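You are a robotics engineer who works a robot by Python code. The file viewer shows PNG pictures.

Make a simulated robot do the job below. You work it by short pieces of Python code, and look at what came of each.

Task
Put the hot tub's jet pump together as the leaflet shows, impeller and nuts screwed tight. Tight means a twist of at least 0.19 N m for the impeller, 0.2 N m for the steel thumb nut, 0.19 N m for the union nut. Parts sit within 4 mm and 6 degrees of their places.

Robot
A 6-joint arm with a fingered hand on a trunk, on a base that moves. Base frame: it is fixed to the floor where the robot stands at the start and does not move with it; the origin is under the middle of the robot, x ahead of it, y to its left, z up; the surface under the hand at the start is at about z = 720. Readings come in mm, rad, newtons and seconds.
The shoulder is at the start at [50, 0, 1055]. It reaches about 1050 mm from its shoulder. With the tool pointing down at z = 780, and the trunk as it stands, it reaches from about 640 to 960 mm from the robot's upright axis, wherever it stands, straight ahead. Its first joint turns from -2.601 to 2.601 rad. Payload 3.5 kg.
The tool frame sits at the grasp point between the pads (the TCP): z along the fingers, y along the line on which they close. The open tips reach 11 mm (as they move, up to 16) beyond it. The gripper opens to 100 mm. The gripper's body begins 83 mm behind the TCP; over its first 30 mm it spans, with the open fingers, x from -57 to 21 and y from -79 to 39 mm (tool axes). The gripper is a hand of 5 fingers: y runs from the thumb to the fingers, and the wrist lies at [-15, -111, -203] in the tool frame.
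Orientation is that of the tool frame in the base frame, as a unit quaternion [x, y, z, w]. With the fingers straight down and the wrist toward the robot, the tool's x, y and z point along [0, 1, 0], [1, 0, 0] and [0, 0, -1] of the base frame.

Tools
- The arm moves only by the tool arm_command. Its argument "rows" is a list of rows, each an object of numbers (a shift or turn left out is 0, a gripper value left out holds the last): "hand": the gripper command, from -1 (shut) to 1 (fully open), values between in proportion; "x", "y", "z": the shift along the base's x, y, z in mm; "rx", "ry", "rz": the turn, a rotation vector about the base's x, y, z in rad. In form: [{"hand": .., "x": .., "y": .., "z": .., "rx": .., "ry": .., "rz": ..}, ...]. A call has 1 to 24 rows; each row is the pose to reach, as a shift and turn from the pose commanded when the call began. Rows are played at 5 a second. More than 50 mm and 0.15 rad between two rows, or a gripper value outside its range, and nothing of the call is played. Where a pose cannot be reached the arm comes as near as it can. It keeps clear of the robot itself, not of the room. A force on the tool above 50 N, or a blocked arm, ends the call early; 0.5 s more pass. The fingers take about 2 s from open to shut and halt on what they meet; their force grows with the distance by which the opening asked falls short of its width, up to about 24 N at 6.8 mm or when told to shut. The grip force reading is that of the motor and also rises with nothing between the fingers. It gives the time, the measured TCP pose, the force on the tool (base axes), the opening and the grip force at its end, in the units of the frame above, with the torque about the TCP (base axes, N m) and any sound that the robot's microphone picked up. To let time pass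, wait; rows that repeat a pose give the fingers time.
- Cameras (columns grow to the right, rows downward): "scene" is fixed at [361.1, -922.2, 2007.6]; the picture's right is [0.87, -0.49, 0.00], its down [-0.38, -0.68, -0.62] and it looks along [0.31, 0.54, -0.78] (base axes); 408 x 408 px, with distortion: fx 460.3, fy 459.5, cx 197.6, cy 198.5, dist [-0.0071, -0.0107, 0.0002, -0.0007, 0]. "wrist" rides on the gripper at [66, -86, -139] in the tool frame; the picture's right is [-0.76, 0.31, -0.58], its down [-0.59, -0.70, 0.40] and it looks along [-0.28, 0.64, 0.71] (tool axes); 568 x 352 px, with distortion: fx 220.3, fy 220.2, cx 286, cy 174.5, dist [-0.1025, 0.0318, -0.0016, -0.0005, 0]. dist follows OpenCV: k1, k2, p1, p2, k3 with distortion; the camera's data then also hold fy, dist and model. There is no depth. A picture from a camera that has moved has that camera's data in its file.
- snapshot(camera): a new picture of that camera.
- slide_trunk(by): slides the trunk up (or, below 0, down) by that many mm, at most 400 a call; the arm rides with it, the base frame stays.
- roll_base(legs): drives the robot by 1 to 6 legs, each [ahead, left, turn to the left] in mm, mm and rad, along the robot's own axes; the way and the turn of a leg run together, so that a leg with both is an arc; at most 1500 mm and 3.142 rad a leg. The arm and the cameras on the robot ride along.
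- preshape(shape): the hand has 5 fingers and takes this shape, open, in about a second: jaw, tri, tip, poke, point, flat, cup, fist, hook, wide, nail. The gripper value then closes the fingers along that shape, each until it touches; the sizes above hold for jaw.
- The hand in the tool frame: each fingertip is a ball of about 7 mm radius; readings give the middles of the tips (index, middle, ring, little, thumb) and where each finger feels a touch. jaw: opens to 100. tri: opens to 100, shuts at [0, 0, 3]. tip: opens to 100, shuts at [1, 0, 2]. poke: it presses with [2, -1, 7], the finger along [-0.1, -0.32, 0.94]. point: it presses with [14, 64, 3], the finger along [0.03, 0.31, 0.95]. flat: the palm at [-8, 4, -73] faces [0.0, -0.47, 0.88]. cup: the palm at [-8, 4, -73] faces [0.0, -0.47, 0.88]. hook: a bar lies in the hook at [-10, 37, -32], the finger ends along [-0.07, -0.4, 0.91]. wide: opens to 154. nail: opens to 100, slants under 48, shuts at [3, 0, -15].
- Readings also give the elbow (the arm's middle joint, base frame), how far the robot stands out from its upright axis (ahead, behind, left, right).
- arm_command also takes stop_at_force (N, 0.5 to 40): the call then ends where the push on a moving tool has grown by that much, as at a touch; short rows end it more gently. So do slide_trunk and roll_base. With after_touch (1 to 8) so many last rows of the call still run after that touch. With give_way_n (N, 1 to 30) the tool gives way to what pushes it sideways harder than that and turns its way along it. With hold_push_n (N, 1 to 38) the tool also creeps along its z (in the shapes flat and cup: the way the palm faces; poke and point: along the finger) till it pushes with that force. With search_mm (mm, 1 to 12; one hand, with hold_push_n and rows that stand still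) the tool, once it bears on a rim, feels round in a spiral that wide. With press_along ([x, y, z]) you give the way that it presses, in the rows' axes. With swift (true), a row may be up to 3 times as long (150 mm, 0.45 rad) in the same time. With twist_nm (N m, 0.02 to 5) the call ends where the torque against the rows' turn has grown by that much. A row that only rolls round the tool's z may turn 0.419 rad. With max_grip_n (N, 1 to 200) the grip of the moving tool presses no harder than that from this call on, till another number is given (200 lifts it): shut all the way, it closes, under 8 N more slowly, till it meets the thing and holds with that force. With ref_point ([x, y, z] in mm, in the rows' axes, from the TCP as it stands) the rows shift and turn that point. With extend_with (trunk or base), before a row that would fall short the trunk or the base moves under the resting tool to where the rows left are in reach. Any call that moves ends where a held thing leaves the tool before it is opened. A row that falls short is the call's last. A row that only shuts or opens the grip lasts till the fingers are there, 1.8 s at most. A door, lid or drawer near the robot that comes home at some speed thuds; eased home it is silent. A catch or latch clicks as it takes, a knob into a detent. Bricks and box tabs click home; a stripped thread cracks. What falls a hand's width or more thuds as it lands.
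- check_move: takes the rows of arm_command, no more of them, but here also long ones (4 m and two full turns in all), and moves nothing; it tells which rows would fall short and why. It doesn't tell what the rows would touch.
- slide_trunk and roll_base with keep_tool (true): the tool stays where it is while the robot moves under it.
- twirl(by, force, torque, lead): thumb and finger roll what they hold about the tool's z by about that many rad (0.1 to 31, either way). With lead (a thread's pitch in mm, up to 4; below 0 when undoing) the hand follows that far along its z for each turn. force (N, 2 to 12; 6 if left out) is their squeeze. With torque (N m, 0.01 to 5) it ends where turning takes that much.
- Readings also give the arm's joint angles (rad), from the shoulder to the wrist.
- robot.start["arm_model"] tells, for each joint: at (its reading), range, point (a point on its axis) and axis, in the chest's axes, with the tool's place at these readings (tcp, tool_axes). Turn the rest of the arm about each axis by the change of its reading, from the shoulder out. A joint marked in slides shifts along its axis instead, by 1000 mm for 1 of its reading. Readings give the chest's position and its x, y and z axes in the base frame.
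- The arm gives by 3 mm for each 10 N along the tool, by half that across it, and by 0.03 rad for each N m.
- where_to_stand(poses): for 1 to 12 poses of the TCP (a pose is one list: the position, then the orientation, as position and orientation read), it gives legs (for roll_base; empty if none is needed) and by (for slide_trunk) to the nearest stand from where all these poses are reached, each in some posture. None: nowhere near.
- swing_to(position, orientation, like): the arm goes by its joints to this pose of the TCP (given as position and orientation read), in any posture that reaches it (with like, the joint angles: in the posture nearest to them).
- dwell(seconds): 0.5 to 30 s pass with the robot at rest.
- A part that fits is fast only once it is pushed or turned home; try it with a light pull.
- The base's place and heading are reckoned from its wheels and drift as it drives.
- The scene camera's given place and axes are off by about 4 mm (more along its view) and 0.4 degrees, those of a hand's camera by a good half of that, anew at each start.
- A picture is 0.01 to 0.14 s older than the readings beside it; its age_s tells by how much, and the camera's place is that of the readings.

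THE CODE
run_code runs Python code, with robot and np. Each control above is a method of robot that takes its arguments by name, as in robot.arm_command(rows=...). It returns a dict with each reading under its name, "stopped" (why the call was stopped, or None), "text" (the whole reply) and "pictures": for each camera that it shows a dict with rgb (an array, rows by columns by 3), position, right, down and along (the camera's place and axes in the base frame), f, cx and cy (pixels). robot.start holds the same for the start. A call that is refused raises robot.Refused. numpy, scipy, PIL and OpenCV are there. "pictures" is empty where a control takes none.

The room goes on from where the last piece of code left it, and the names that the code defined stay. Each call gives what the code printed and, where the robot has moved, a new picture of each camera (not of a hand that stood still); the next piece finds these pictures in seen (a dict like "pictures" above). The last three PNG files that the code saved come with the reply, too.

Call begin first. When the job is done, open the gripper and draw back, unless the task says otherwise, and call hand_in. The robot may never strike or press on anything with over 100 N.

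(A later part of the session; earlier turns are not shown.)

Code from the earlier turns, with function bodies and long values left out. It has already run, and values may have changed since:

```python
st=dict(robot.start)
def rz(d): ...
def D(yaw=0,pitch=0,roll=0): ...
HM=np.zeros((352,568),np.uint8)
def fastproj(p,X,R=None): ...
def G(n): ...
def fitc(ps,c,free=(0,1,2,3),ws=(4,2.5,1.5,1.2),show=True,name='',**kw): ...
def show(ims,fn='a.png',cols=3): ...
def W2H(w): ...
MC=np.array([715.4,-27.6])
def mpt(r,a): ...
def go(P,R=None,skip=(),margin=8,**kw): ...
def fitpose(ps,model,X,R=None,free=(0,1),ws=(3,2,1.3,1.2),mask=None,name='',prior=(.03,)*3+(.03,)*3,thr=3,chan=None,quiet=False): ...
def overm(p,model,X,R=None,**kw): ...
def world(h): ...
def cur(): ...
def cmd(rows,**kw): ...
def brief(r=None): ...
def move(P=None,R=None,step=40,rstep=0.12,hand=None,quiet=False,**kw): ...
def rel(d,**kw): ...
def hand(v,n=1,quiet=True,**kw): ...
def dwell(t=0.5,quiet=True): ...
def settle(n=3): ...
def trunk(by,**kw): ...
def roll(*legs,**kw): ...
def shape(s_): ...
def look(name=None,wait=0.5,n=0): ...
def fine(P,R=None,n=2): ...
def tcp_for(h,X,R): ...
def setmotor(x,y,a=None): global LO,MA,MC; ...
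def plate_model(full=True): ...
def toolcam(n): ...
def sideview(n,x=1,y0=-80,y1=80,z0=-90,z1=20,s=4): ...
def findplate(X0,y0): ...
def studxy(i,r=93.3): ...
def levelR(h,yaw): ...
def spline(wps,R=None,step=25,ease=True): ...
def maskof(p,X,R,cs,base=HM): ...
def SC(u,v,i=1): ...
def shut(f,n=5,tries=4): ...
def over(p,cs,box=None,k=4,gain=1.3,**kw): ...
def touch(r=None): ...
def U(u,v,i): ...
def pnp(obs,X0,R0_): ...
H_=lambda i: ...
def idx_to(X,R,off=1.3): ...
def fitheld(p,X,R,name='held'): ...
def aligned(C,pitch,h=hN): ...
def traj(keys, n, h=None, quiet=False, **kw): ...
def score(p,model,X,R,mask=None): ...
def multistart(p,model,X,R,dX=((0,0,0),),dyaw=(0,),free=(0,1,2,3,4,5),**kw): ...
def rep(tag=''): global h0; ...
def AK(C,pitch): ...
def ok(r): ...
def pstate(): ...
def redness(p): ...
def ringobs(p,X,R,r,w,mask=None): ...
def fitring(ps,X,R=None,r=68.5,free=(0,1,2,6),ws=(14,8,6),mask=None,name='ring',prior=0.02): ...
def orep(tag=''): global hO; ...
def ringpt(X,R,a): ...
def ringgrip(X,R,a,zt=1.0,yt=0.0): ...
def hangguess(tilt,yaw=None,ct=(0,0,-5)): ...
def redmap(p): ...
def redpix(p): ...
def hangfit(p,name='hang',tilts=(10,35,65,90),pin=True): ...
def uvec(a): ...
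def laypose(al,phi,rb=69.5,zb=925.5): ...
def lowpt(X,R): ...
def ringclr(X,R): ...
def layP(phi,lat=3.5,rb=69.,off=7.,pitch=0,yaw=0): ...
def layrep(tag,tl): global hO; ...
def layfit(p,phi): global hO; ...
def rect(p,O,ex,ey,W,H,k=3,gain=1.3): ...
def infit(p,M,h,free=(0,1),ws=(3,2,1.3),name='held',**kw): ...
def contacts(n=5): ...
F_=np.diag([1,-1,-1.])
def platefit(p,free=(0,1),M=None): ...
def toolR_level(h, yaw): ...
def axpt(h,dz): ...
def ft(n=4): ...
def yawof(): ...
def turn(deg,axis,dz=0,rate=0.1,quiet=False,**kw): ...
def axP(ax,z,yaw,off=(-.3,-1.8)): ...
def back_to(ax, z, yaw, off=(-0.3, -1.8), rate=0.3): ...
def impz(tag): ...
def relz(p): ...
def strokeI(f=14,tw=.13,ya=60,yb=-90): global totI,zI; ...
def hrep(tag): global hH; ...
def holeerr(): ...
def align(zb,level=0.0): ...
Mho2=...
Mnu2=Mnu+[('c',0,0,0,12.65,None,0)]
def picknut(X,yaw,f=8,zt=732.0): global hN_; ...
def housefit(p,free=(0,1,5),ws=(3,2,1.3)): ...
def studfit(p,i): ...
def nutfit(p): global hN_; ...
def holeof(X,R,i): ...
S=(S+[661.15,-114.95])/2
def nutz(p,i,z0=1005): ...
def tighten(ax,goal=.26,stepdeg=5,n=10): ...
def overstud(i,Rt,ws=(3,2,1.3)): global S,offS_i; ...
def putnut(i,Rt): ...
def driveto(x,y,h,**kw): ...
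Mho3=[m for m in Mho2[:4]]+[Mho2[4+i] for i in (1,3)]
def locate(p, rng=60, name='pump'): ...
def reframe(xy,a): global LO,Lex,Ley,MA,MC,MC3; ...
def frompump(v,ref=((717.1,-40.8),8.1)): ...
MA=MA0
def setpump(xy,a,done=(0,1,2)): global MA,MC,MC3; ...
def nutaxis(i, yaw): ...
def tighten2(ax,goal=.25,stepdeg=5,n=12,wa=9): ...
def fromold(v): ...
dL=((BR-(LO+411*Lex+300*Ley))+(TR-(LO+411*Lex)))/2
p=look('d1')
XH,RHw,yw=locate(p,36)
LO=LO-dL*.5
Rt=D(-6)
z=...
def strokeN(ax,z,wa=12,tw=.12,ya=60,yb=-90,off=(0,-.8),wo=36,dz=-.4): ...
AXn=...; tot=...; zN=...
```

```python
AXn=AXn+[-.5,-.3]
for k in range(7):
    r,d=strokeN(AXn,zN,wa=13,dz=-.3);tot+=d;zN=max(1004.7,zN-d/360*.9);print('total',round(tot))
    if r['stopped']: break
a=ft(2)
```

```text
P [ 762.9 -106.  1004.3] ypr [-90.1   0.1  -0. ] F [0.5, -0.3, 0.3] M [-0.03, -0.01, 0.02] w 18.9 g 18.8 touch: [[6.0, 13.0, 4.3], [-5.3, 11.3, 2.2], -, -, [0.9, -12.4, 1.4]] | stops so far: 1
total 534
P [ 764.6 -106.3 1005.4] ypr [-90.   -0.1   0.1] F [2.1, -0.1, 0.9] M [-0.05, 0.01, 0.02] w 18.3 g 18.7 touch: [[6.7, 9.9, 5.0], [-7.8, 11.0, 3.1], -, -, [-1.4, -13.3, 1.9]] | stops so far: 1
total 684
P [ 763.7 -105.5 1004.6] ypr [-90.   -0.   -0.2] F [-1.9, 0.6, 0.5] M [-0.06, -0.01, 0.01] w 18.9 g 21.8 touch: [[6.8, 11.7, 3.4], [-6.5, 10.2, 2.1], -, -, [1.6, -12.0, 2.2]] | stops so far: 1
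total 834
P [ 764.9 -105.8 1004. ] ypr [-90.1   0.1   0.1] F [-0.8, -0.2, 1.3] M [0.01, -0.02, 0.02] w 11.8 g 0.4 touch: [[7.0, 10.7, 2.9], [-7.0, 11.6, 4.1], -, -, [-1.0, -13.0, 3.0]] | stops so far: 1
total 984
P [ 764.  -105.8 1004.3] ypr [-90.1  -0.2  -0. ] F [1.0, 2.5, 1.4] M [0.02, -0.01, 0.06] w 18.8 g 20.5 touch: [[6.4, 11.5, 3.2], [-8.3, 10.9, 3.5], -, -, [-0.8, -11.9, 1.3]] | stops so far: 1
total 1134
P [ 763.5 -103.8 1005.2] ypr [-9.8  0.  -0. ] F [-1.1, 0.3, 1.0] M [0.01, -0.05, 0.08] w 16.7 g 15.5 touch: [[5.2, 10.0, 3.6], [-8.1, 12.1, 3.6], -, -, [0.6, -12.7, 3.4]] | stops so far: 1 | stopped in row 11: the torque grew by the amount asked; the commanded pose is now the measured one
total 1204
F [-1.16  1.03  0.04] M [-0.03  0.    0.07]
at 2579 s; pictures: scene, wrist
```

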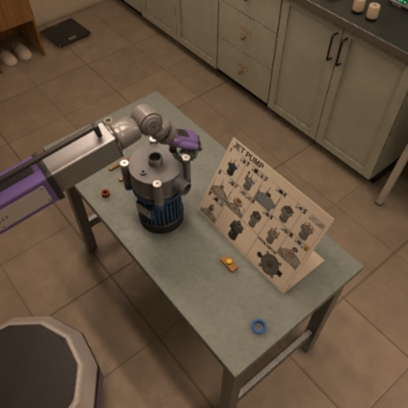

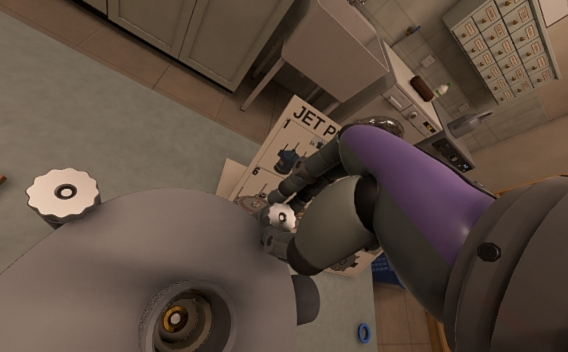

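```python
hand(W2H(36),3);r=back_to(AXn,1004.5,35,(0,-.8),rate=.14)
a=tighten2(AXn,goal=.265,stepdeg=6,n=16,wa=9)
```

```text
F [-1.32 -2.11  0.68] M [ 0.   -0.03 -0.06]
   w 16.1 g 24.0 [[6.2, 11.7, 3.4], [-4.9, 10.6, 3.2], -, -, [0.2, -12.8, 2.2]]
F [-1.62 -2.07  2.4 ] M [0.03 0.02 0.07]
   yaw 28.8 w 15.2 g 21.3 [[5.4, 11.9, 2.8], [-4.2, 10.9, 3.9], -, -, [0.2, -13.1, 3.5]]
F [-2.52 -1.7   0.74] M [-0.01  0.    0.16]
   yaw 22.9 w 14.7 g 19.7 [[6.5, 11.6, 2.6], [-7.0, 8.8, 2.3], -, -, [-1.1, -13.7, 3.0]]
F [-2.87 -2.05  2.36] M [ 0.02 -0.03  0.17]
   yaw 17.0 w 14.5 g 19.7 [[6.4, 13.0, 3.5], [-7.9, 9.4, 3.9], -, -, [-0.3, -12.1, 2.3]]
F [-2.88 -2.34  2.65] M [ 0.02 -0.02  0.2 ]
   yaw 11.0 w 14.3 g 18.9 [[6.2, 12.5, 3.8], [-6.9, 10.1, 4.3], -, -, [-0.3, -12.5, 2.0]]
F [-2.76 -2.29  2.39] M [ 0.02 -0.06  0.2 ]
   yaw 5.0 w 14.2 g 18.8 [[6.6, 11.8, 4.2], [-7.2, 10.2, 4.5], -, -, [-0.9, -12.4, 1.2]]
F [-2.95 -2.56  0.46] M [0.02 0.01 0.19]
   yaw -0.9 w 14.6 g 20.2 [[7.0, 12.6, 4.4], [-6.1, 8.6, 3.2], -, -, [0.1, -12.3, 2.0]]
F [-1.95 -5.54  0.45] M [-0.02 -0.01  0.26]
   yaw -6.9 w 14.7 g 20.3 [[6.5, 12.3, 3.9], [-6.3, 8.2, 3.5], -, -, [-0.5, -11.7, 2.1]]
F [-1.98 -5.54  0.57] M [-0.   -0.01  0.24]
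F [-2.3  -5.59  0.23] M [-0.03 -0.05  0.26]
   yaw -12.8 w 14.9 g 20.7 [[6.2, 12.0, 4.3], [-6.3, 8.8, 3.2], -, -, [0.9, -12.2, 2.7]]
F [-2.47 -5.69  0.6 ] M [0.01 0.02 0.2 ]
F [-1.76 -4.8   0.57] M [-0.03  0.01  0.23]
   yaw -18.8 w 14.8 g 20.5 [[6.9, 11.9, 4.1], [-6.9, 9.2, 3.2], -, -, [1.5, -12.1, 2.2]]
F [-2.7  -3.47  0.79] M [-0.01 -0.02  0.25]
   yaw -24.7 w 14.7 g 21.3 [[7.8, 11.3, 3.7], [-6.9, 9.7, 3.9], -, -, [0.1, -12.4, 2.0]]
F [-3.52 -3.36  0.41] M [-0.01 -0.01  0.29]
TIGHT
at 2612 s; pictures: scene, wrist
```

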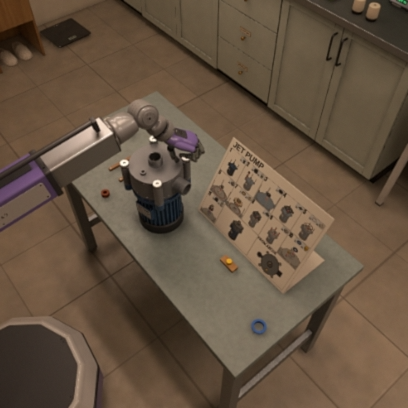

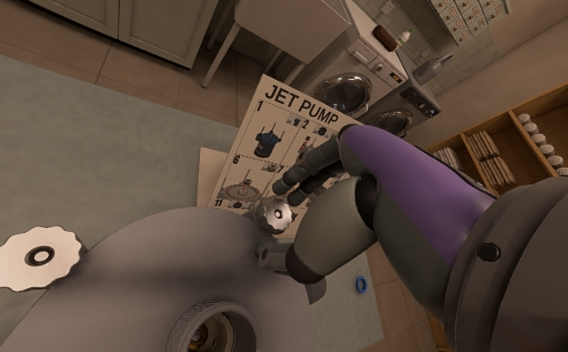

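```python
setpump(MC,MA,done=(0,1,2,3))
r=rel([0,0,55],step=12,quiet=True)
go([*mpt(93.3,135),1065],D(25));AXn=nutaxis(1,25);a=tighten2(AXn,goal=.275,stepdeg=5,n=12,wa=8.5)
r=rel([0,0,55],step=12,quiet=True)
```

```text
P [ 598.   -19.5 1064.8] ypr [25.   0.1  0.1] F [0.0, -0.1, 1.2] M [0.03, -0.02, -0.02] w 38.5 g 0.1 stops so far: 1
P [ 598.6  -19.8 1044.9] ypr [25.   0.1  0. ] F [0.0, 0.5, -0.1] M [0.0, -0.01, -0.02] w 38.5 g 0.1 stops so far: 1
nut X [ 597.54  -21.91 1006.  ] axis [0. 0.] yaw 0.0 n [53] med 0.36
expected [597.64 -20.14]
nut X [ 597.69  -21.74 1006.  ] axis [0. 0.] yaw 0.0 n [39] med 0.37
F [-1.45 -2.67  1.19] M [-0.02  0.03  0.06]
   w 14.7 g 20.7 [[7.8, 10.3, 4.2], [-8.3, 8.7, 3.1], -, -, [1.6, -14.8, 2.7]]
F [-2.32 -2.14  1.59] M [-0.01  0.    0.16]
   yaw 20.0 w 13.1 g 21.1 [[7.1, 9.6, 4.4], [-8.8, 9.4, 4.1], -, -, [0.6, -14.6, 3.2]]
F [0.26 1.8  0.97] M [ 0.   -0.03  0.07]
   yaw 15.0 w 14.8 g 22.0 [[5.8, 9.7, 2.1], [-7.2, 9.5, 3.3], -, -, [3.2, -13.0, 2.5]]
F [-3.95  2.5  -0.35] M [ 0.03  0.03 -0.02]
   yaw 10.0 w 15.4 g 24.2 [[6.3, 8.4, 2.8], [-8.6, 11.0, 2.5], -, -, [-0.2, -13.1, 3.3]]
F [-4.08  3.37  0.11] M [ 0.   -0.01 -0.01]
   yaw 5.0 w 14.9 g 23.4 [[6.4, 8.4, 2.7], [-9.7, 10.5, 3.1], -, -, [-0.9, -13.8, 3.1]]
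F [-3.64  6.59  0.44] M [0.03 0.02 0.09]
   yaw -0.1 w 15.4 g 23.5 [[5.0, 8.3, 2.8], [-7.0, 11.0, 4.3], -, -, [-2.5, -14.1, 3.9]]
bad grip
at 2637 s; pictures: scene, wrist, b.png
```

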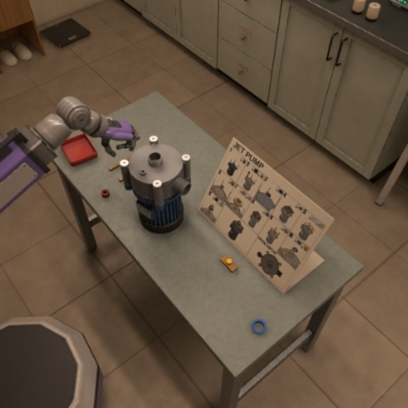

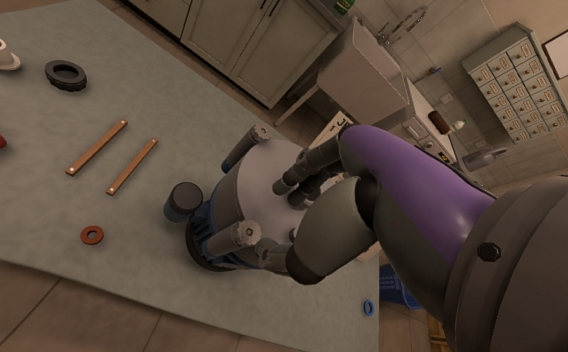

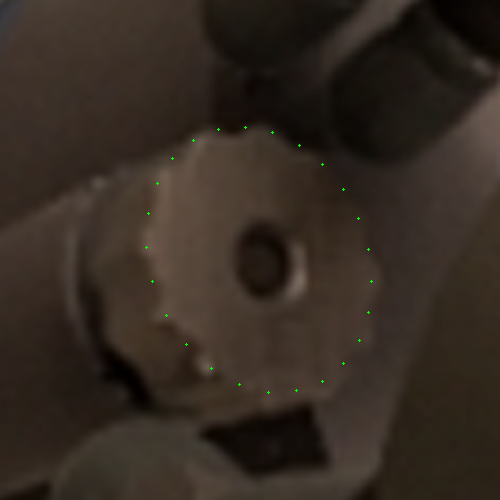

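```python
def tighten3(ax,goal=.275,stepdeg=5,n=18,wa=9):
    ax=np.array(ax,float);hand(W2H(22),2,max_grip_n=200);hand(W2H(15),2);r=hand(W2H(wa),3);a=ft(1);peak=0;log=[]
    for k in range(n):
        if st['gripper_width']<wa+1.5 or np.linalg.norm(a[:2])>9: print('bad grip');break
        d=np.clip(a[:2]*.08,-.4,.4) if np.linalg.norm(a[:2])>2 else np.zeros(2)
        if d.any(): cmd([{'x':d[0],'y':d[1]}]);ax=ax+d
        r=turn(-stepdeg,ax,rate=.03,quiet=True);r=dwell(.5);a=np.array([*r['mean force'],*r['moment']]);log.append((round(yawof()),a[5],round(float(np.linalg.norm(a[:2])),1),st['gripper_width']))
        if a[5]>=max(peak-.01,.23):
            ms=[dwell(.5)['moment'][2] for _ in range(4)];m=np.mean(ms);peak=max(peak,m);log.append(('mean',round(m,3)))
            if m>=goal: print('TIGHT');break
        if r['stopped'] or yawof()<-88: break
    print([tuple(float(v) if not isinstance(v,str) else v for v in l) for l in log]);print('peak',round(peak,3));hand(W2H(38),3);return peak
AXn=nutaxis(1,45);pk=tighten3(AXn,n=22)
r=rel([0,0,55],step=12,quiet=True)
```

```text
P [ 598.5  -20.6 1044.7] ypr [45.  -0.1 -0.1] F [1.2, -0.1, 0.4] M [-0.02, 0.02, 0.03] w 39.5 g 0.0 stops so far: 1
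nut X [ 597.72  -20.54 1006.  ] axis [0. 0.] yaw 0.0 n [57] med 0.29
expected [597.64 -20.14]
nut X [ 597.75  -21.29 1006.  ] axis [0. 0.] yaw 0.0 n [39] med 0.19
F [-0.72 -0.66 -0.18] M [ 0.04  0.   -0.06]
bad grip
[(40.0, 0.07, 3.0, 15.1), (35.0, 0.13, 3.0, 14.1), (30.0, 0.3, 3.4, 14.2), ('mean', 0.262), (25.0, 0.27, 1.3, 15.0), ('mean', 0.202), (20.0, 0.25, 2.8, 15.0), (15.0, 0.25, 2.7, 13.9), (10.0, 0.12, 2.0, 14.2), (7.0, -0.09, 8.2, 13.8), (2.0, -0.13, 10.2, 14.6)]
peak 0.262
at 2674 s; pictures: scene, wrist, b.png
```

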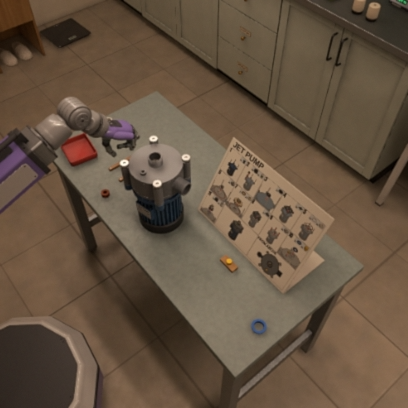

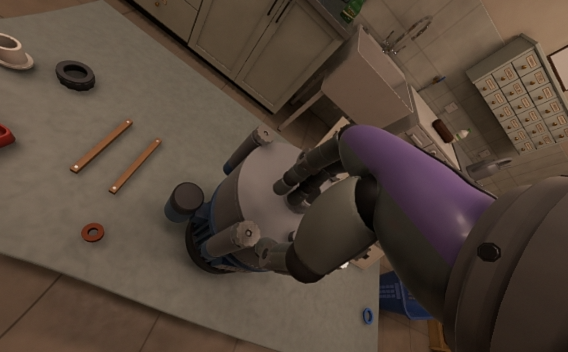

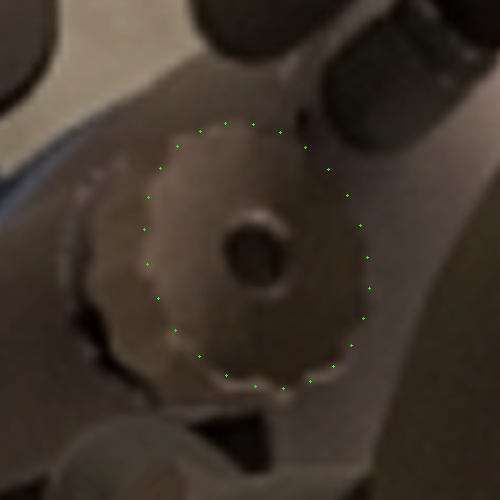

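```python
from scipy.ndimage import map_coordinates
def lobes(p,X0,R0_,idx=(0,1,2,3),shw=None):
    XH,RH_=fitpose(p,Mho3[:4],X0,R0_,free=(0,1,5),ws=(3,2,1.3),mask=HM,quiet=True);yw=np.degrees(np.arctan2(RH_[1,0],RH_[0,0]));out=[]
    g=p['rgb'].astype(float).sum(2)
    for i in idx:
        S=holeof(XH,RH_,i);X,_=fitpose(p,Mnu2,[*S,1006],np.eye(3),free=(0,1),ws=(3,2,1.3),quiet=True)
        a=np.arange(0,360,2.);rr=np.arange(10.5,15,.1);A,Rr=np.meshgrid(np.radians(a+yw),rr);W=np.stack([X[0]+Rr*np.cos(A),X[1]+Rr*np.sin(A),0*A+1006],-1)
        uv=fastproj(p,W.reshape(-1,3));I=map_coordinates(g,[uv[:,1],uv[:,0]],order=3,mode='nearest').reshape(A.shape)
        ins=I[:5].mean(0);ou=I[-5:].mean(0);w=np.abs(ins-ou);e=10.5+((I-ou)/(ins-ou+1e-6)).clip(0,1).sum(0)*.1
        w=np.where(w>60,w,0);sm=np.convolve(np.r_[e[-7:],e,e[:7]],np.ones(15)/15,'valid');c=(w*(e-sm).clip(-1,1)*np.exp(1j*12*np.radians(a))).sum()/(w.sum()+1e-9)
        out.append((i,round(np.degrees(np.angle(c))/12%30,1),round(abs(c),2)))
    print('pump',XH[:2].round(1),round(yw,2),[(i,float(a),float(b)) for i,a,b in out]);return XH,RH_
go([690,-70,1110],D(-8));settle(1);p=look('d2')
lobes(G('b1'),np.array([684.5,-55.7,992.3]),rz(5.6),(0,2));lobes(G('e2'),np.array([681.6,-56.7,992.3]),rz(18.4),(0,1,2));lobes(G('d1'),np.array([681.1,-61.8,992.3]),rz(18),(0,1,2));XH,RHw=lobes(p,np.array([*MC,992.3]),rz(MA))
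show([overm(q,Mho2,X_,R_,size=700,pad=10) for q,X_,R_ in ((G('d1'),np.array([681.1,-61.8,992.3]),rz(18)),(p,XH,RHw))],'a.png')
```

```text
P [ 690.5  -70.6 1110.2] ypr [-7.9  0.  -0. ] F [0.3, 0.1, -0.3] M [-0.01, -0.02, 0.0] w 38.0 g 0.0 stops so far: 1
pump [684.6 -55.9] 5.25 [(0, 7.5, 0.23), (2, 5.0, 0.2)]
pump [681.6 -56.8] 18.24 [(0, 7.5, 0.27), (1, 26.6, 0.26), (2, 5.2, 0.24)]
pump [681.2 -61.9] 17.81 [(0, 7.4, 0.25), (1, 2.1, 0.26), (2, 5.5, 0.25)]
pump [680.6 -62.6] 17.88 [(0, 7.6, 0.25), (1, 27.1, 0.26), (2, 5.7, 0.23), (3, 26.2, 0.19)]
at 2676 s; pictures: scene, wrist, a.png
```

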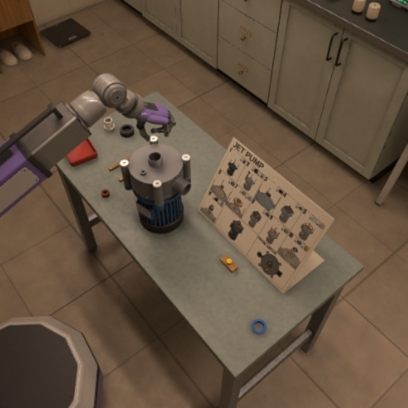

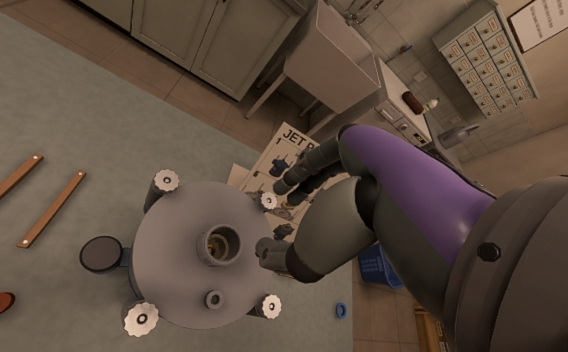

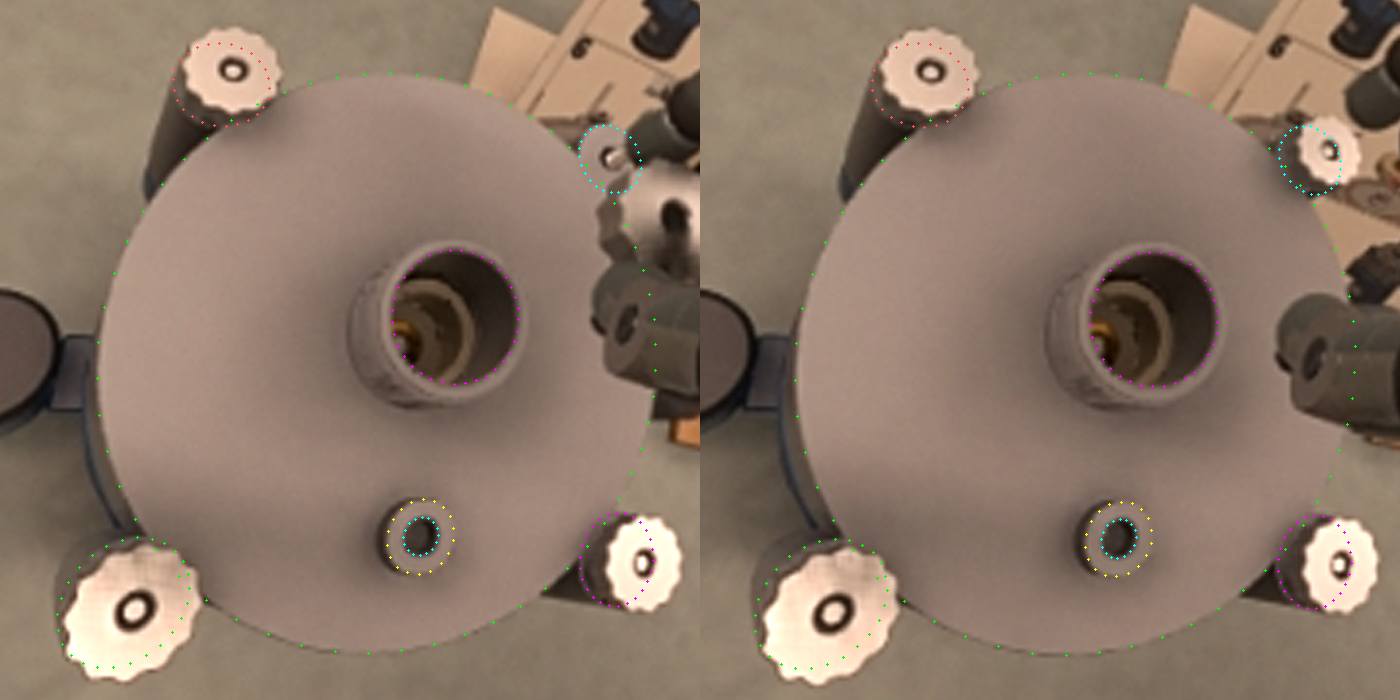

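```python
setpump(XH[:2]+[-.3,-.6],17.9,done=(0,1,2,3))
BL=fromold([771,-545])+[-3,-5];PL=fromold([808,-323])+[-3,-5];print(BL,PL)
go([720,-400,1080],D(-25));hand(W2H(52),2)
go([BL[0],BL[1]-15,840],D(-30));settle(1);qa=look('r1')
go([BL[0]-40,BL[1]-15,790],D(-15));qb=look('r2')
show([over(q,[[*BL,728,21]],size=750,pad=35) for q in (qa,qb)],'b.png')
```

```text
[ 713.39 -568.64] [ 759.8  -348.41]
P [ 720.1 -399.7 1080. ] ypr [-25.  -0.   0.] F [-0.1, 0.2, -0.5] M [-0.01, 0.0, 0.0] w 38.0 g 0.0 stops so far: 1
P [ 712.5 -584.1  839.9] ypr [-30.    0.1  -0.1] F [0.7, 0.6, -0.1] M [-0.01, 0.0, -0.01] w 49.2 g 0.0 stops so far: 1
P [ 673.3 -583.8  789.8] ypr [-15.   -0.    0.1] F [-0.7, -0.3, -0.1] M [0.0, -0.01, -0.02] w 49.2 g 0.2 stops so far: 1
at 2685 s; pictures: scene, wrist, b.png
```

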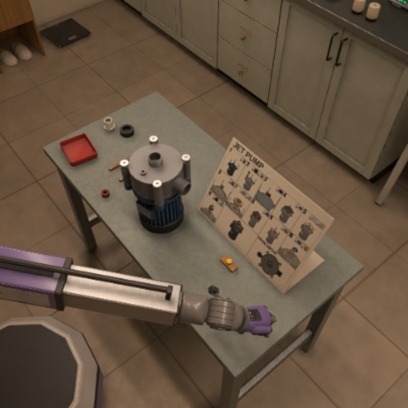

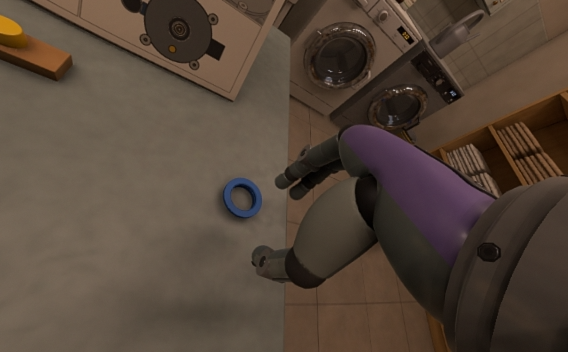

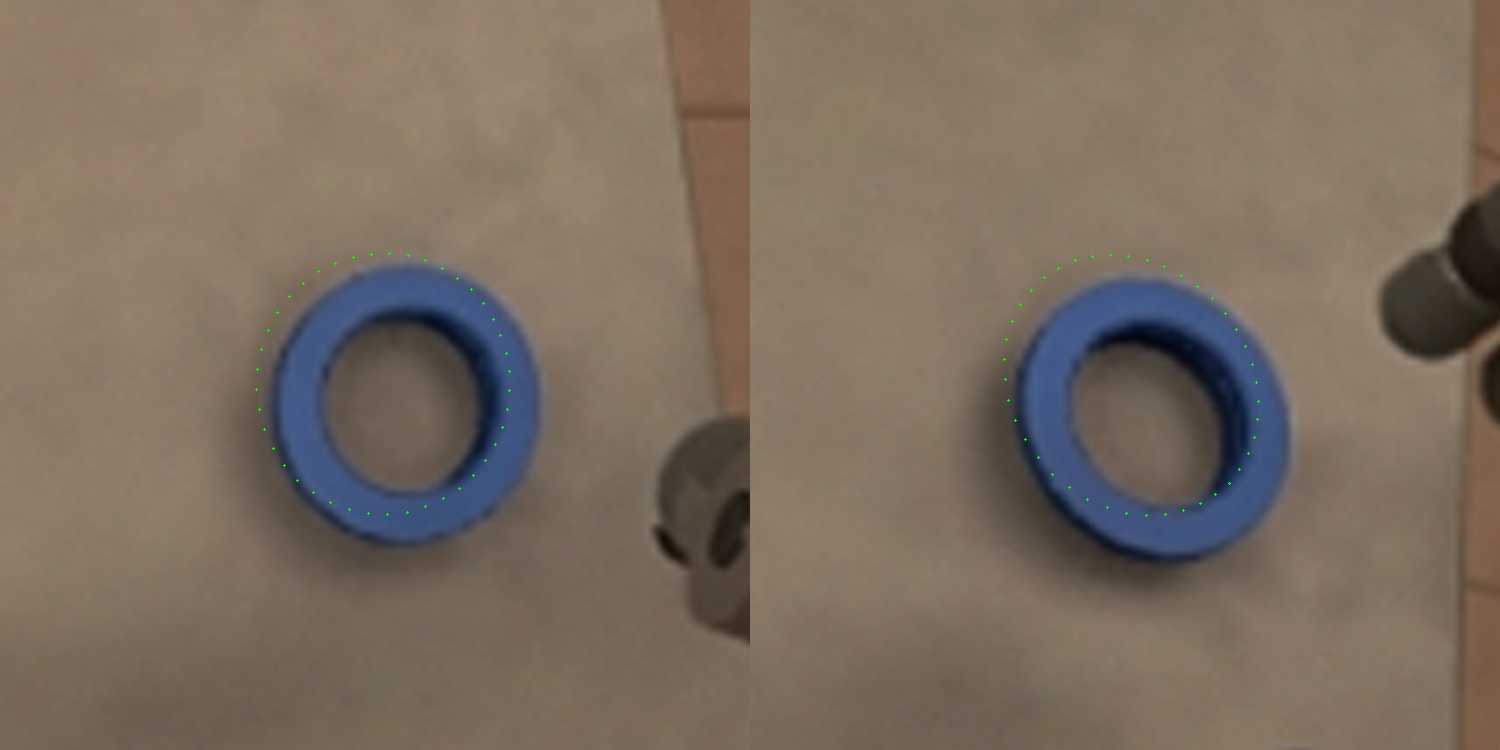

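```python
go([BL[0]-3,BL[1]-3,778],D(-25));qc=look('r3')
go([BL[0]-105,BL[1]+5,760],D(-8));qd=look('r4')
qs=[qa,qb,qc,qd]
ci=fitc(qs,[710,-571,731,14.5],ws=(6,4,2.5,1.3),name='inner',pol=1)
co=fitc(qs,[*ci[:3],21.5],ws=(3,2,1.3),name='outer',pol=0)
show([over(q,[ci,co,[*ci[:2],719.7,17.5],[*ci[:2],719.7,ci[3]]],size=750,pad=8,gain=1.8) for q in (qc,qd)],'b.png')
show([over(q,[],box=tuple(np.r_[fastproj(q,ci[:3])-26,fastproj(q,ci[:3])+26].astype(int)),size=750,gain=2.2) for q in (qd,)],'a.png')
```

```text
P [ 710.6 -571.7  777.7] ypr [-25.  -0.   0.] F [-0.1, -0.3, -0.6] M [-0.04, 0.01, 0.0] w 49.2 g 0.1 stops so far: 1
P [ 608.6 -563.6  760.5] ypr [-8. -0. -0.] F [-1.2, -0.4, 0.2] M [-0.02, -0.05, -0.02] w 49.2 g 0.1 stops so far: 1
inner [ 709.55 -573.27  727.92   15.32] n [55, 55, 60, 28] med 0.3
outer [ 708.91 -572.61  730.63   21.79] n [68, 80, 80, 49] med 0.27
at 2688 s; pictures: scene, wrist, b.png, a.png
```

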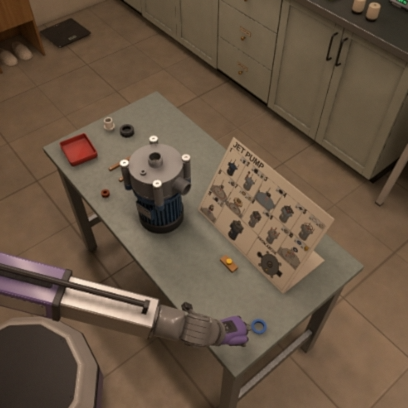

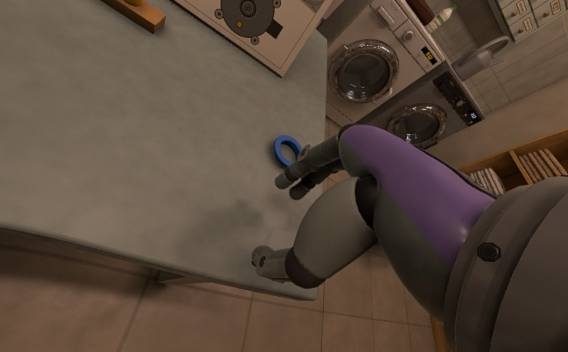

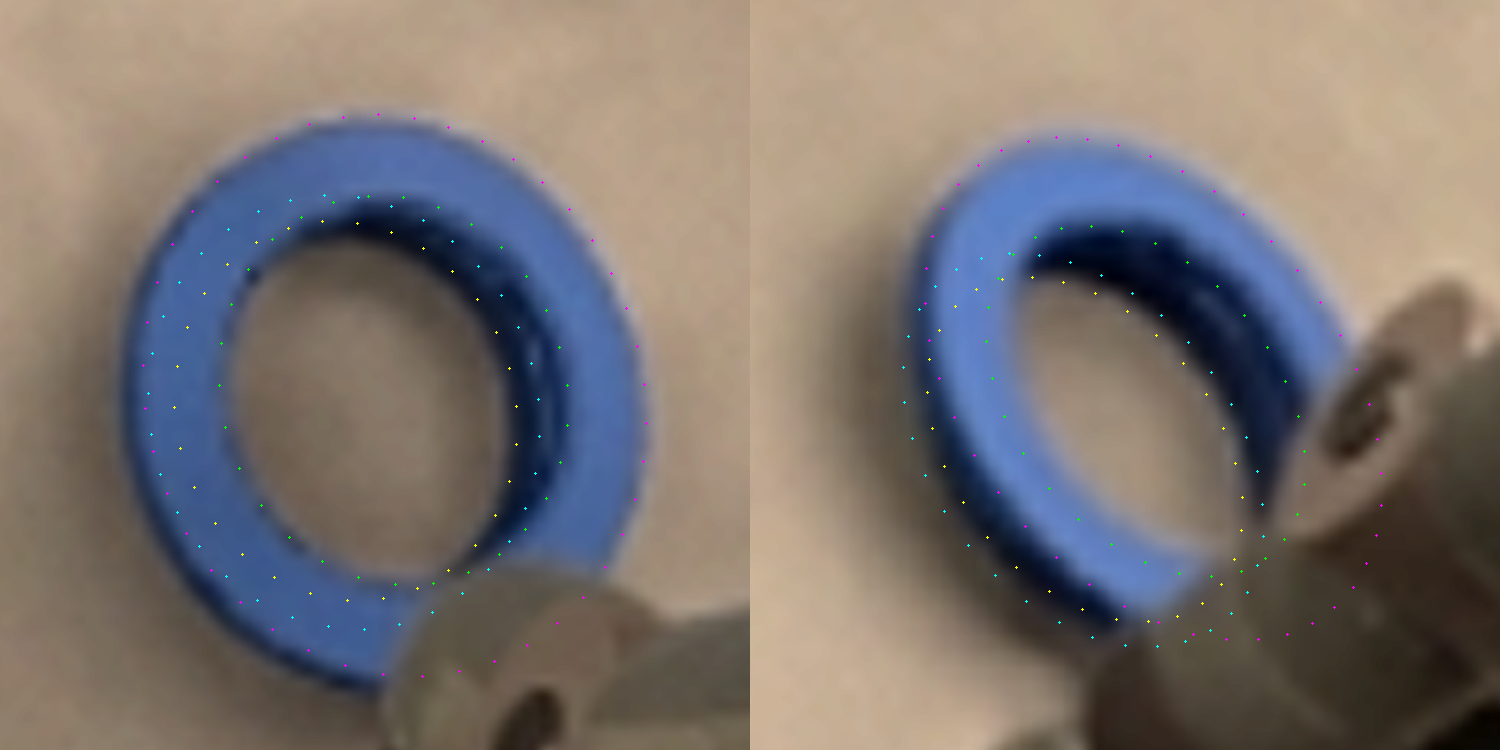

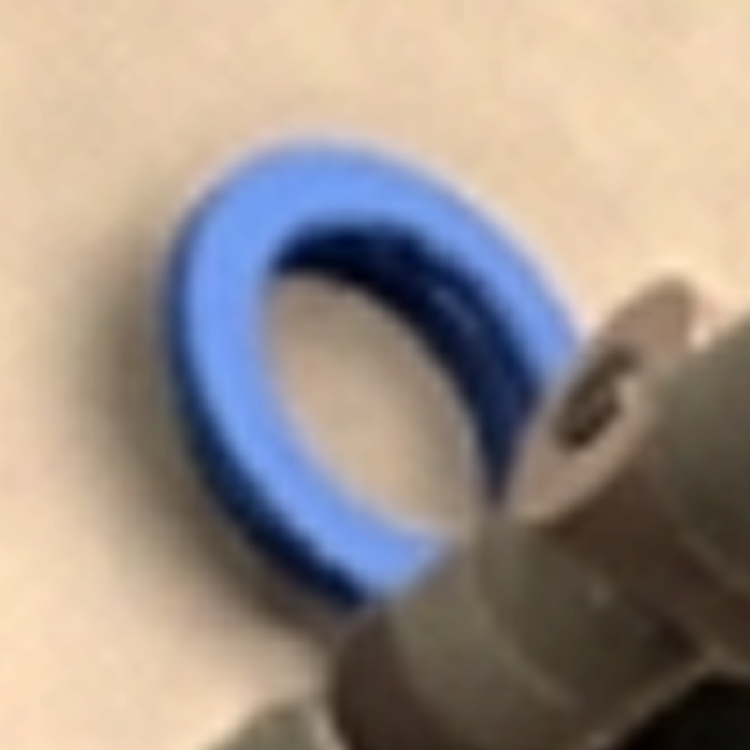

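```python
Mbl=[('c',0,0,0,14.6,None,0),('c',0,0,0,21.6,None,0)]
Xb,_=fitpose(qs[:3],[('c',0,0,0,14.6,'far',1),('c',0,0,0,21.6,'far',0)],[709.3,-573,729.5],np.eye(3),free=(0,1),ws=(2,1.3),mask=HM,name='far arcs')
Xb2,_=fitpose(qs[:3],Mbl,[709.3,-573,729.5],np.eye(3),free=(0,1),ws=(2,1.3),mask=HM,name='all')
Xb=(Xb+Xb2)/2;Rt=D(-25);Pw=Xb-Rt@np.array([-.3,-1.5,0])
go([*Pw[:2],760],Rt);r=move([*Pw[:2],738],Rt,quiet=True);r=move([*Pw[:2],728],Rt,step=1.2,stop_at_force=2.5)
r=shut(6);print(np.array(st['fingertips'])[[0,1,4]]);zg=cur()[0][2]
r=rel([0,0,8],step=2);a=ft(1)
p=look('r5');cxy=contacts(3)
hB=(np.array([*cxy,zg-729.5]),F_);hB=infit(p,Mbl,hB,mask=HM);h2=infit(p,Mbl,hB,free=(0,1,3,4),mask=HM)
show([overm(p,Mbl,*world(h),size=700,pad=12,gain=1.6) for h in (hB,h2)],'b.png')
```

```text
far arcs X [ 709.58 -573.28  729.5 ] axis [0. 0.] yaw 0.0 n [67, 80, 86] med 0.29
all X [ 709.38 -572.9   729.5 ] axis [0. 0.] yaw 0.0 n [116, 154, 164] med 0.33
P [ 711.3 -573.3  759.9] ypr [-25.1   0.    0.1] F [-0.3, -0.8, 0.2] M [0.0, -0.01, 0.0] w 49.2 g 0.1 stops so far: 1
P [ 710.8 -573.6  732.5] ypr [-25.2   0.1   0.1] F [-0.3, -0.5, 0.4] M [0.0, 0.03, 0.0] w 49.3 g 0.1 touch: [-, -, -, -, [3.4, -36.3, 12.5]] | stops so far: 1 | stopped in row 8: force
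P [ 710.8 -573.5  732.5] ypr [-25.2   0.1   0.1] F [-0.5, 0.1, -0.4] M [0.05, 0.01, -0.01] w 36.9 g 4.6 mean force: [-0.05, 0.03, 0.67] | touch: [[6.0, 18.0, 4.2], [-5.9, 17.6, 4.6], -, -, [-0.1, -25.2, 4.6]] | stops so far: 1
[[  8.9  22.6   4.1]
 [ -9.4  21.5   4.6]
 [ -0.7 -31.1   2.2]]
P [ 710.9 -573.6  740. ] ypr [-25.2   0.1   0.1] F [-0.2, 0.3, 0.2] M [0.0, -0.01, 0.01] w 36.8 g 4.0 touch: [[6.0, 16.7, 3.5], [-5.7, 17.1, 4.2], -, -, [0.3, -25.7, 2.8]] | stops so far: 1
F [-0.06  0.    0.28] M [ 0.02 -0.01  0.02]
contacts [[6.2, 16.9, 3.9], [-6.1, 17.7, 3.8], [0.1, -25.1, 2.6]] centre [-1.39 -3.48] r 21.7
held [-0.17 -3.39  2.95] axis [0. 0.]
held [-0.01 -3.55  2.95] axis [-1.3  0.6]
at 2698 s; pictures: scene, wrist, b.png
```

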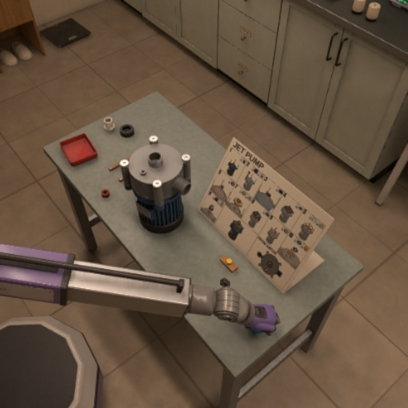

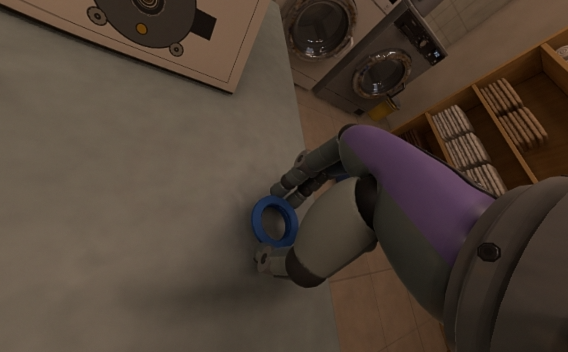

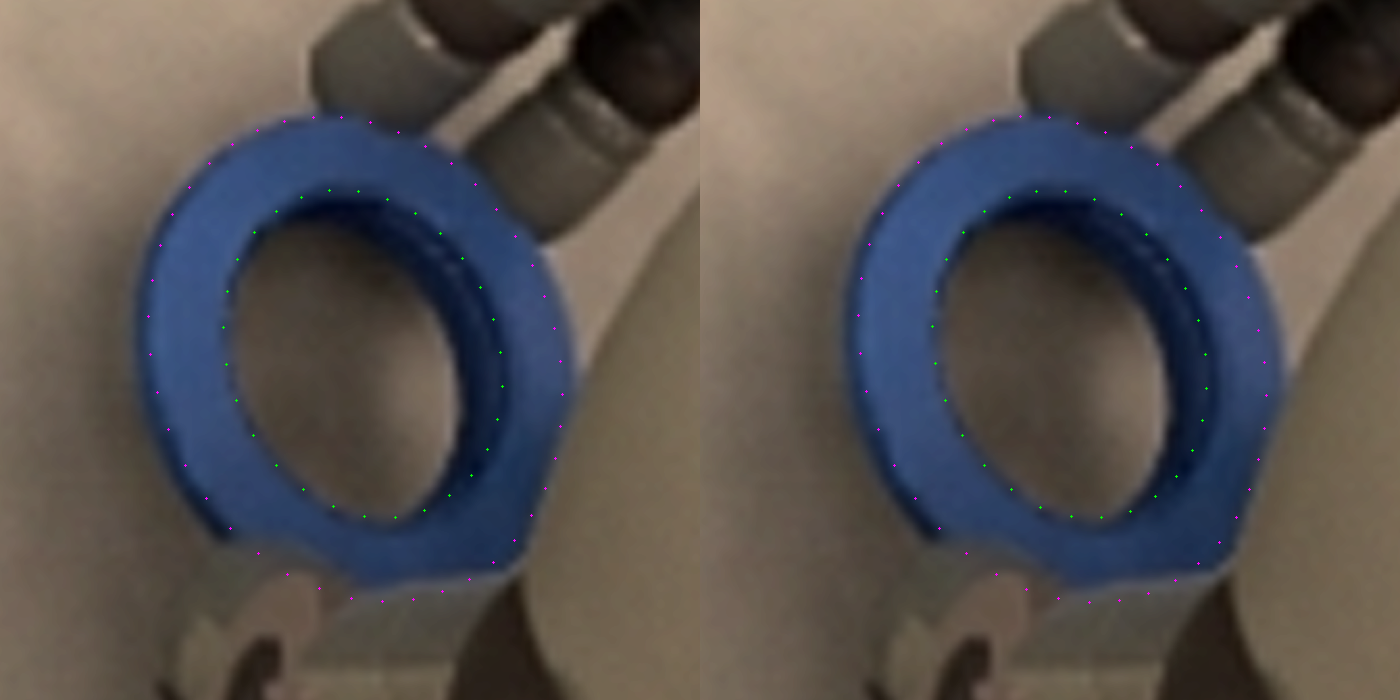

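```python
r=spline([[705,-540,748],[690,-420,752]],D(-15),step=14);dwell(1.5)
p=look('r6');h2=infit(p,Mbl,hB,free=(0,1,2,3,4),mask=HM);print(touch())
assert not r['stopped'] and h2[0][2]<5 and touch().count('[')==4
Rt=D(-8)
r=spline([[680,-290,790],[680,-260,900],[682,-245,1060]],Rt,step=20);assert not r['stopped']
r=spline([tcp_for(hB,[*MC,1062],Rt)],step=16);settle(1)
p=look('r7');cxy=contacts(3);hB=infit(p,Mbl,(np.array([*cxy,2.]),F_),mask=HM);h2=infit(p,Mbl,hB,free=(0,1,2,3,4),mask=HM)
XH,RHw=fitpose(p,Mho3[:4],[*MC,992.3],rz(MA),free=(0,1,5),ws=(3,2,1.3),mask=HM,name='housing')
show([over(p,[[*world(hB)[0],21.6],[*XH[:2],1021,18.05]],size=800,pad=12,gain=1.5)],'b.png')
```

```text
P [ 690.1 -419.9  752. ] ypr [-15.   -0.1  -0.1] F [0.0, 0.4, 1.1] M [0.0, -0.03, -0.01] w 36.4 g 4.4 touch: [[6.2, 17.4, 4.2], [-5.9, 17.6, 4.2], -, -, [0.4, -26.2, 2.3]] | stops so far: 1
held [  5.21 -13.93 -15.16] axis [1.5 8.5]
[[6.1, 17.1, 3.8], [-5.8, 16.7, 4.1], -, -, [-0.3, -26.2, 2.9]]
P [ 681.8 -245.1 1060.6] ypr [-7.9 -0.  -0. ] F [-0.9, -1.0, 0.6] M [0.01, 0.0, -0.01] w 36.0 g 4.2 touch: [[6.0, 16.8, 3.8], [-7.1, 16.8, 3.4], -, -, [0.8, -25.2, 2.5]] | stops so far: 1
P [ 684.1  -63.4 1065.1] ypr [-7.9 -0.  -0. ] F [0.2, -0.9, 0.5] M [-0.01, 0.0, -0.01] w 36.7 g 4.3 touch: [[6.3, 16.6, 3.7], [-6.8, 16.9, 2.5], -, -, [-0.4, -24.0, 2.9]] | stops so far: 1
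contacts [[6.5, 17.8, 4.0], [-5.7, 18.0, 4.3], [0.4, -25.1, 3.0]] centre [ 0.02 -3.15] r 21.92
held [-0.55 -3.71  2.  ] axis [0. 0.]
held [ 2.64 -8.43 -6.16] axis [1.3 5.9]
housing X [681.88 -62.77 992.3 ] axis [0. 0.] yaw 13.5 n [188] med 0.26
at 2716 s; pictures: scene, wrist, b.png
```

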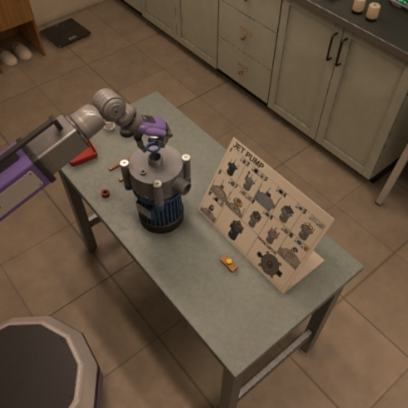

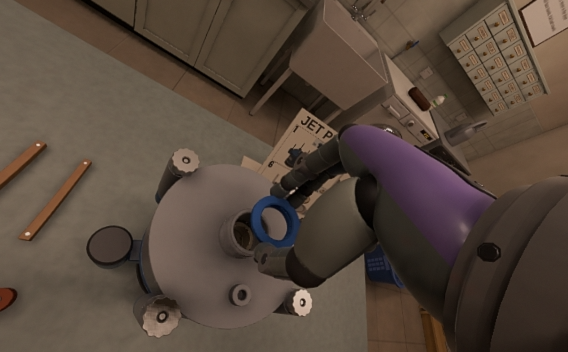

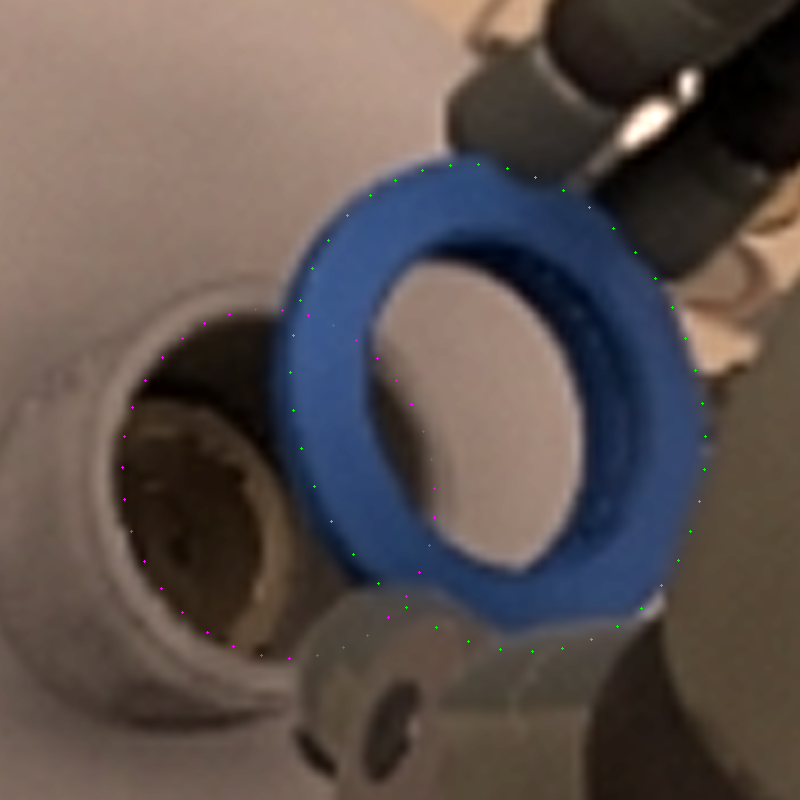

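```python
Min=[('c',0,0,28.7,18.05,(60,260),1)]
def inletfit(p):
    a=fitpose(p,Mho3[:1],[*MC,992.3],rz(MA),free=(0,1),ws=(3,2,1.3),mask=HM,name='lid')[0]
    b=fitpose(p,Min,a,rz(MA),free=(0,1),ws=(2,1.3),mask=HM,name='mouth')[0];return a,b
a_,b_=inletfit(p);a0,b0=inletfit(G('d2'))
Mbl=[('c',0,0,0,14.9,None,0),('c',0,0,0,22.1,(230,60),0)]
hB=infit(p,Mbl,hB,mask=HM,ws=(2,1.3))
c=fitc(p,[*world(hB)[0],14.9],free=(0,1,3),ws=(2,1.3),name='in');c=fitc(p,[*world(hB)[0],22.1],free=(0,1,3),ws=(2,1.3),name='out',mask=HM);print(world(hB)[0])
show([over(p,[[*world(hB)[0],22.1],[*world(hB)[0],14.9],[*b_[:2],1021,18.05]],size=700,pad=12,gain=1.5),overm(p,Mho2,a_,rz(MA),size=700,pad=5)],'b.png')
```

```text
lid X [682.04 -62.81 992.3 ] axis [0. 0.] yaw 17.9 n [121] med 0.24
mouth X [681.17 -62.09 992.3 ] axis [0. 0.] yaw 17.9 n [31] med 0.11
lid X [680.87 -62.72 992.3 ] axis [0. 0.] yaw 17.9 n [153] med 0.25
mouth X [680.23 -62.2  992.3 ] axis [0. 0.] yaw 17.9 n [42] med 0.1
held [-0.86 -3.46  2.  ] axis [0. 0.]
in [ 680.09  -63.54 1063.03   14.55] n [63] med 0.2
out [ 680.67  -62.04 1063.03   20.99] n [48] med 0.26
[ 680.45  -63.7  1063.03]
at 2716 s; pictures: b.png
```

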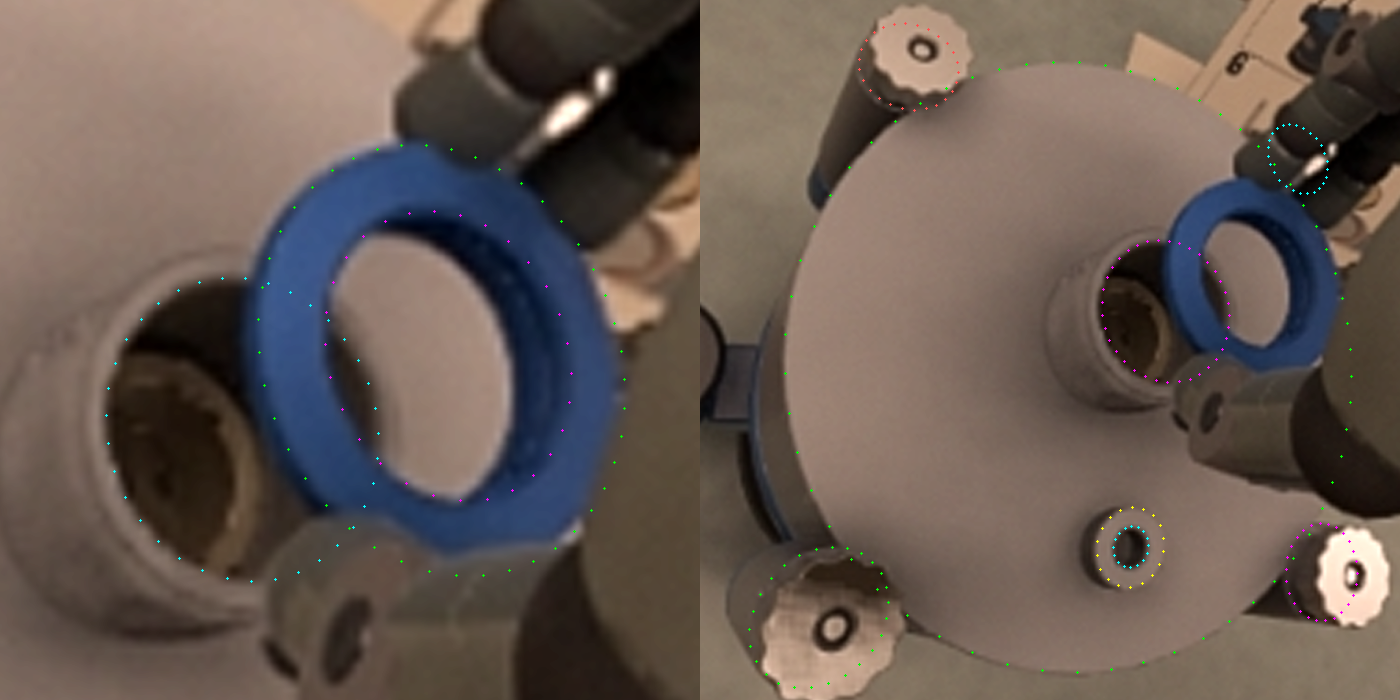

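```python
hB=(np.array([-.3,-3.3,2.]),F_);AXi=np.array([681.7,-62.5])
r=move(tcp_for(hB,[*AXi,1036],Rt),Rt,step=6);p=look('r8');inletfit(p);h1=infit(p,Mbl,hB,mask=HM,ws=(2,1.3))
r=rel([0,0,-13],step=1.0,stop_at_force=1.8);a=ft(1);p2=look('r9');h1=infit(p2,Mbl,hB,mask=HM,ws=(2,1.3));print(touch())
show([over(q,[[*AXi,1021,22]],size=700,pad=18,gain=1.5) for q in (p,p2)],'b.png')
```

```text
P [ 685.   -62.7 1038. ] ypr [-8. -0. -0.] F [-0.6, -0.8, 0.3] M [0.0, 0.0, 0.01] w 35.7 g 4.5 touch: [[5.9, 17.6, 4.0], [-6.5, 17.9, 4.3], -, -, [-0.4, -24.5, 2.9]] | stops so far: 1
lid X [682.16 -62.81 992.3 ] axis [0. 0.] yaw 17.9 n [108] med 0.22
mouth X [681.47 -61.89 992.3 ] axis [0. 0.] yaw 17.9 n [32] med 0.13
held [-0.26 -3.99  2.  ] axis [0. 0.]
P [ 684.9  -62.8 1029.7] ypr [-7.9 -0.  -0. ] F [-0.6, -1.6, 11.9] M [-0.02, 0.02, -0.02] w 29.5 g 6.3 stops so far: 1
F [-0.49 -1.56  9.94] M [-0.05  0.14  0.04]
held [ 0.82 -3.65  2.  ] axis [0. 0.]
at 2722 s; pictures: scene, wrist, b.png
```

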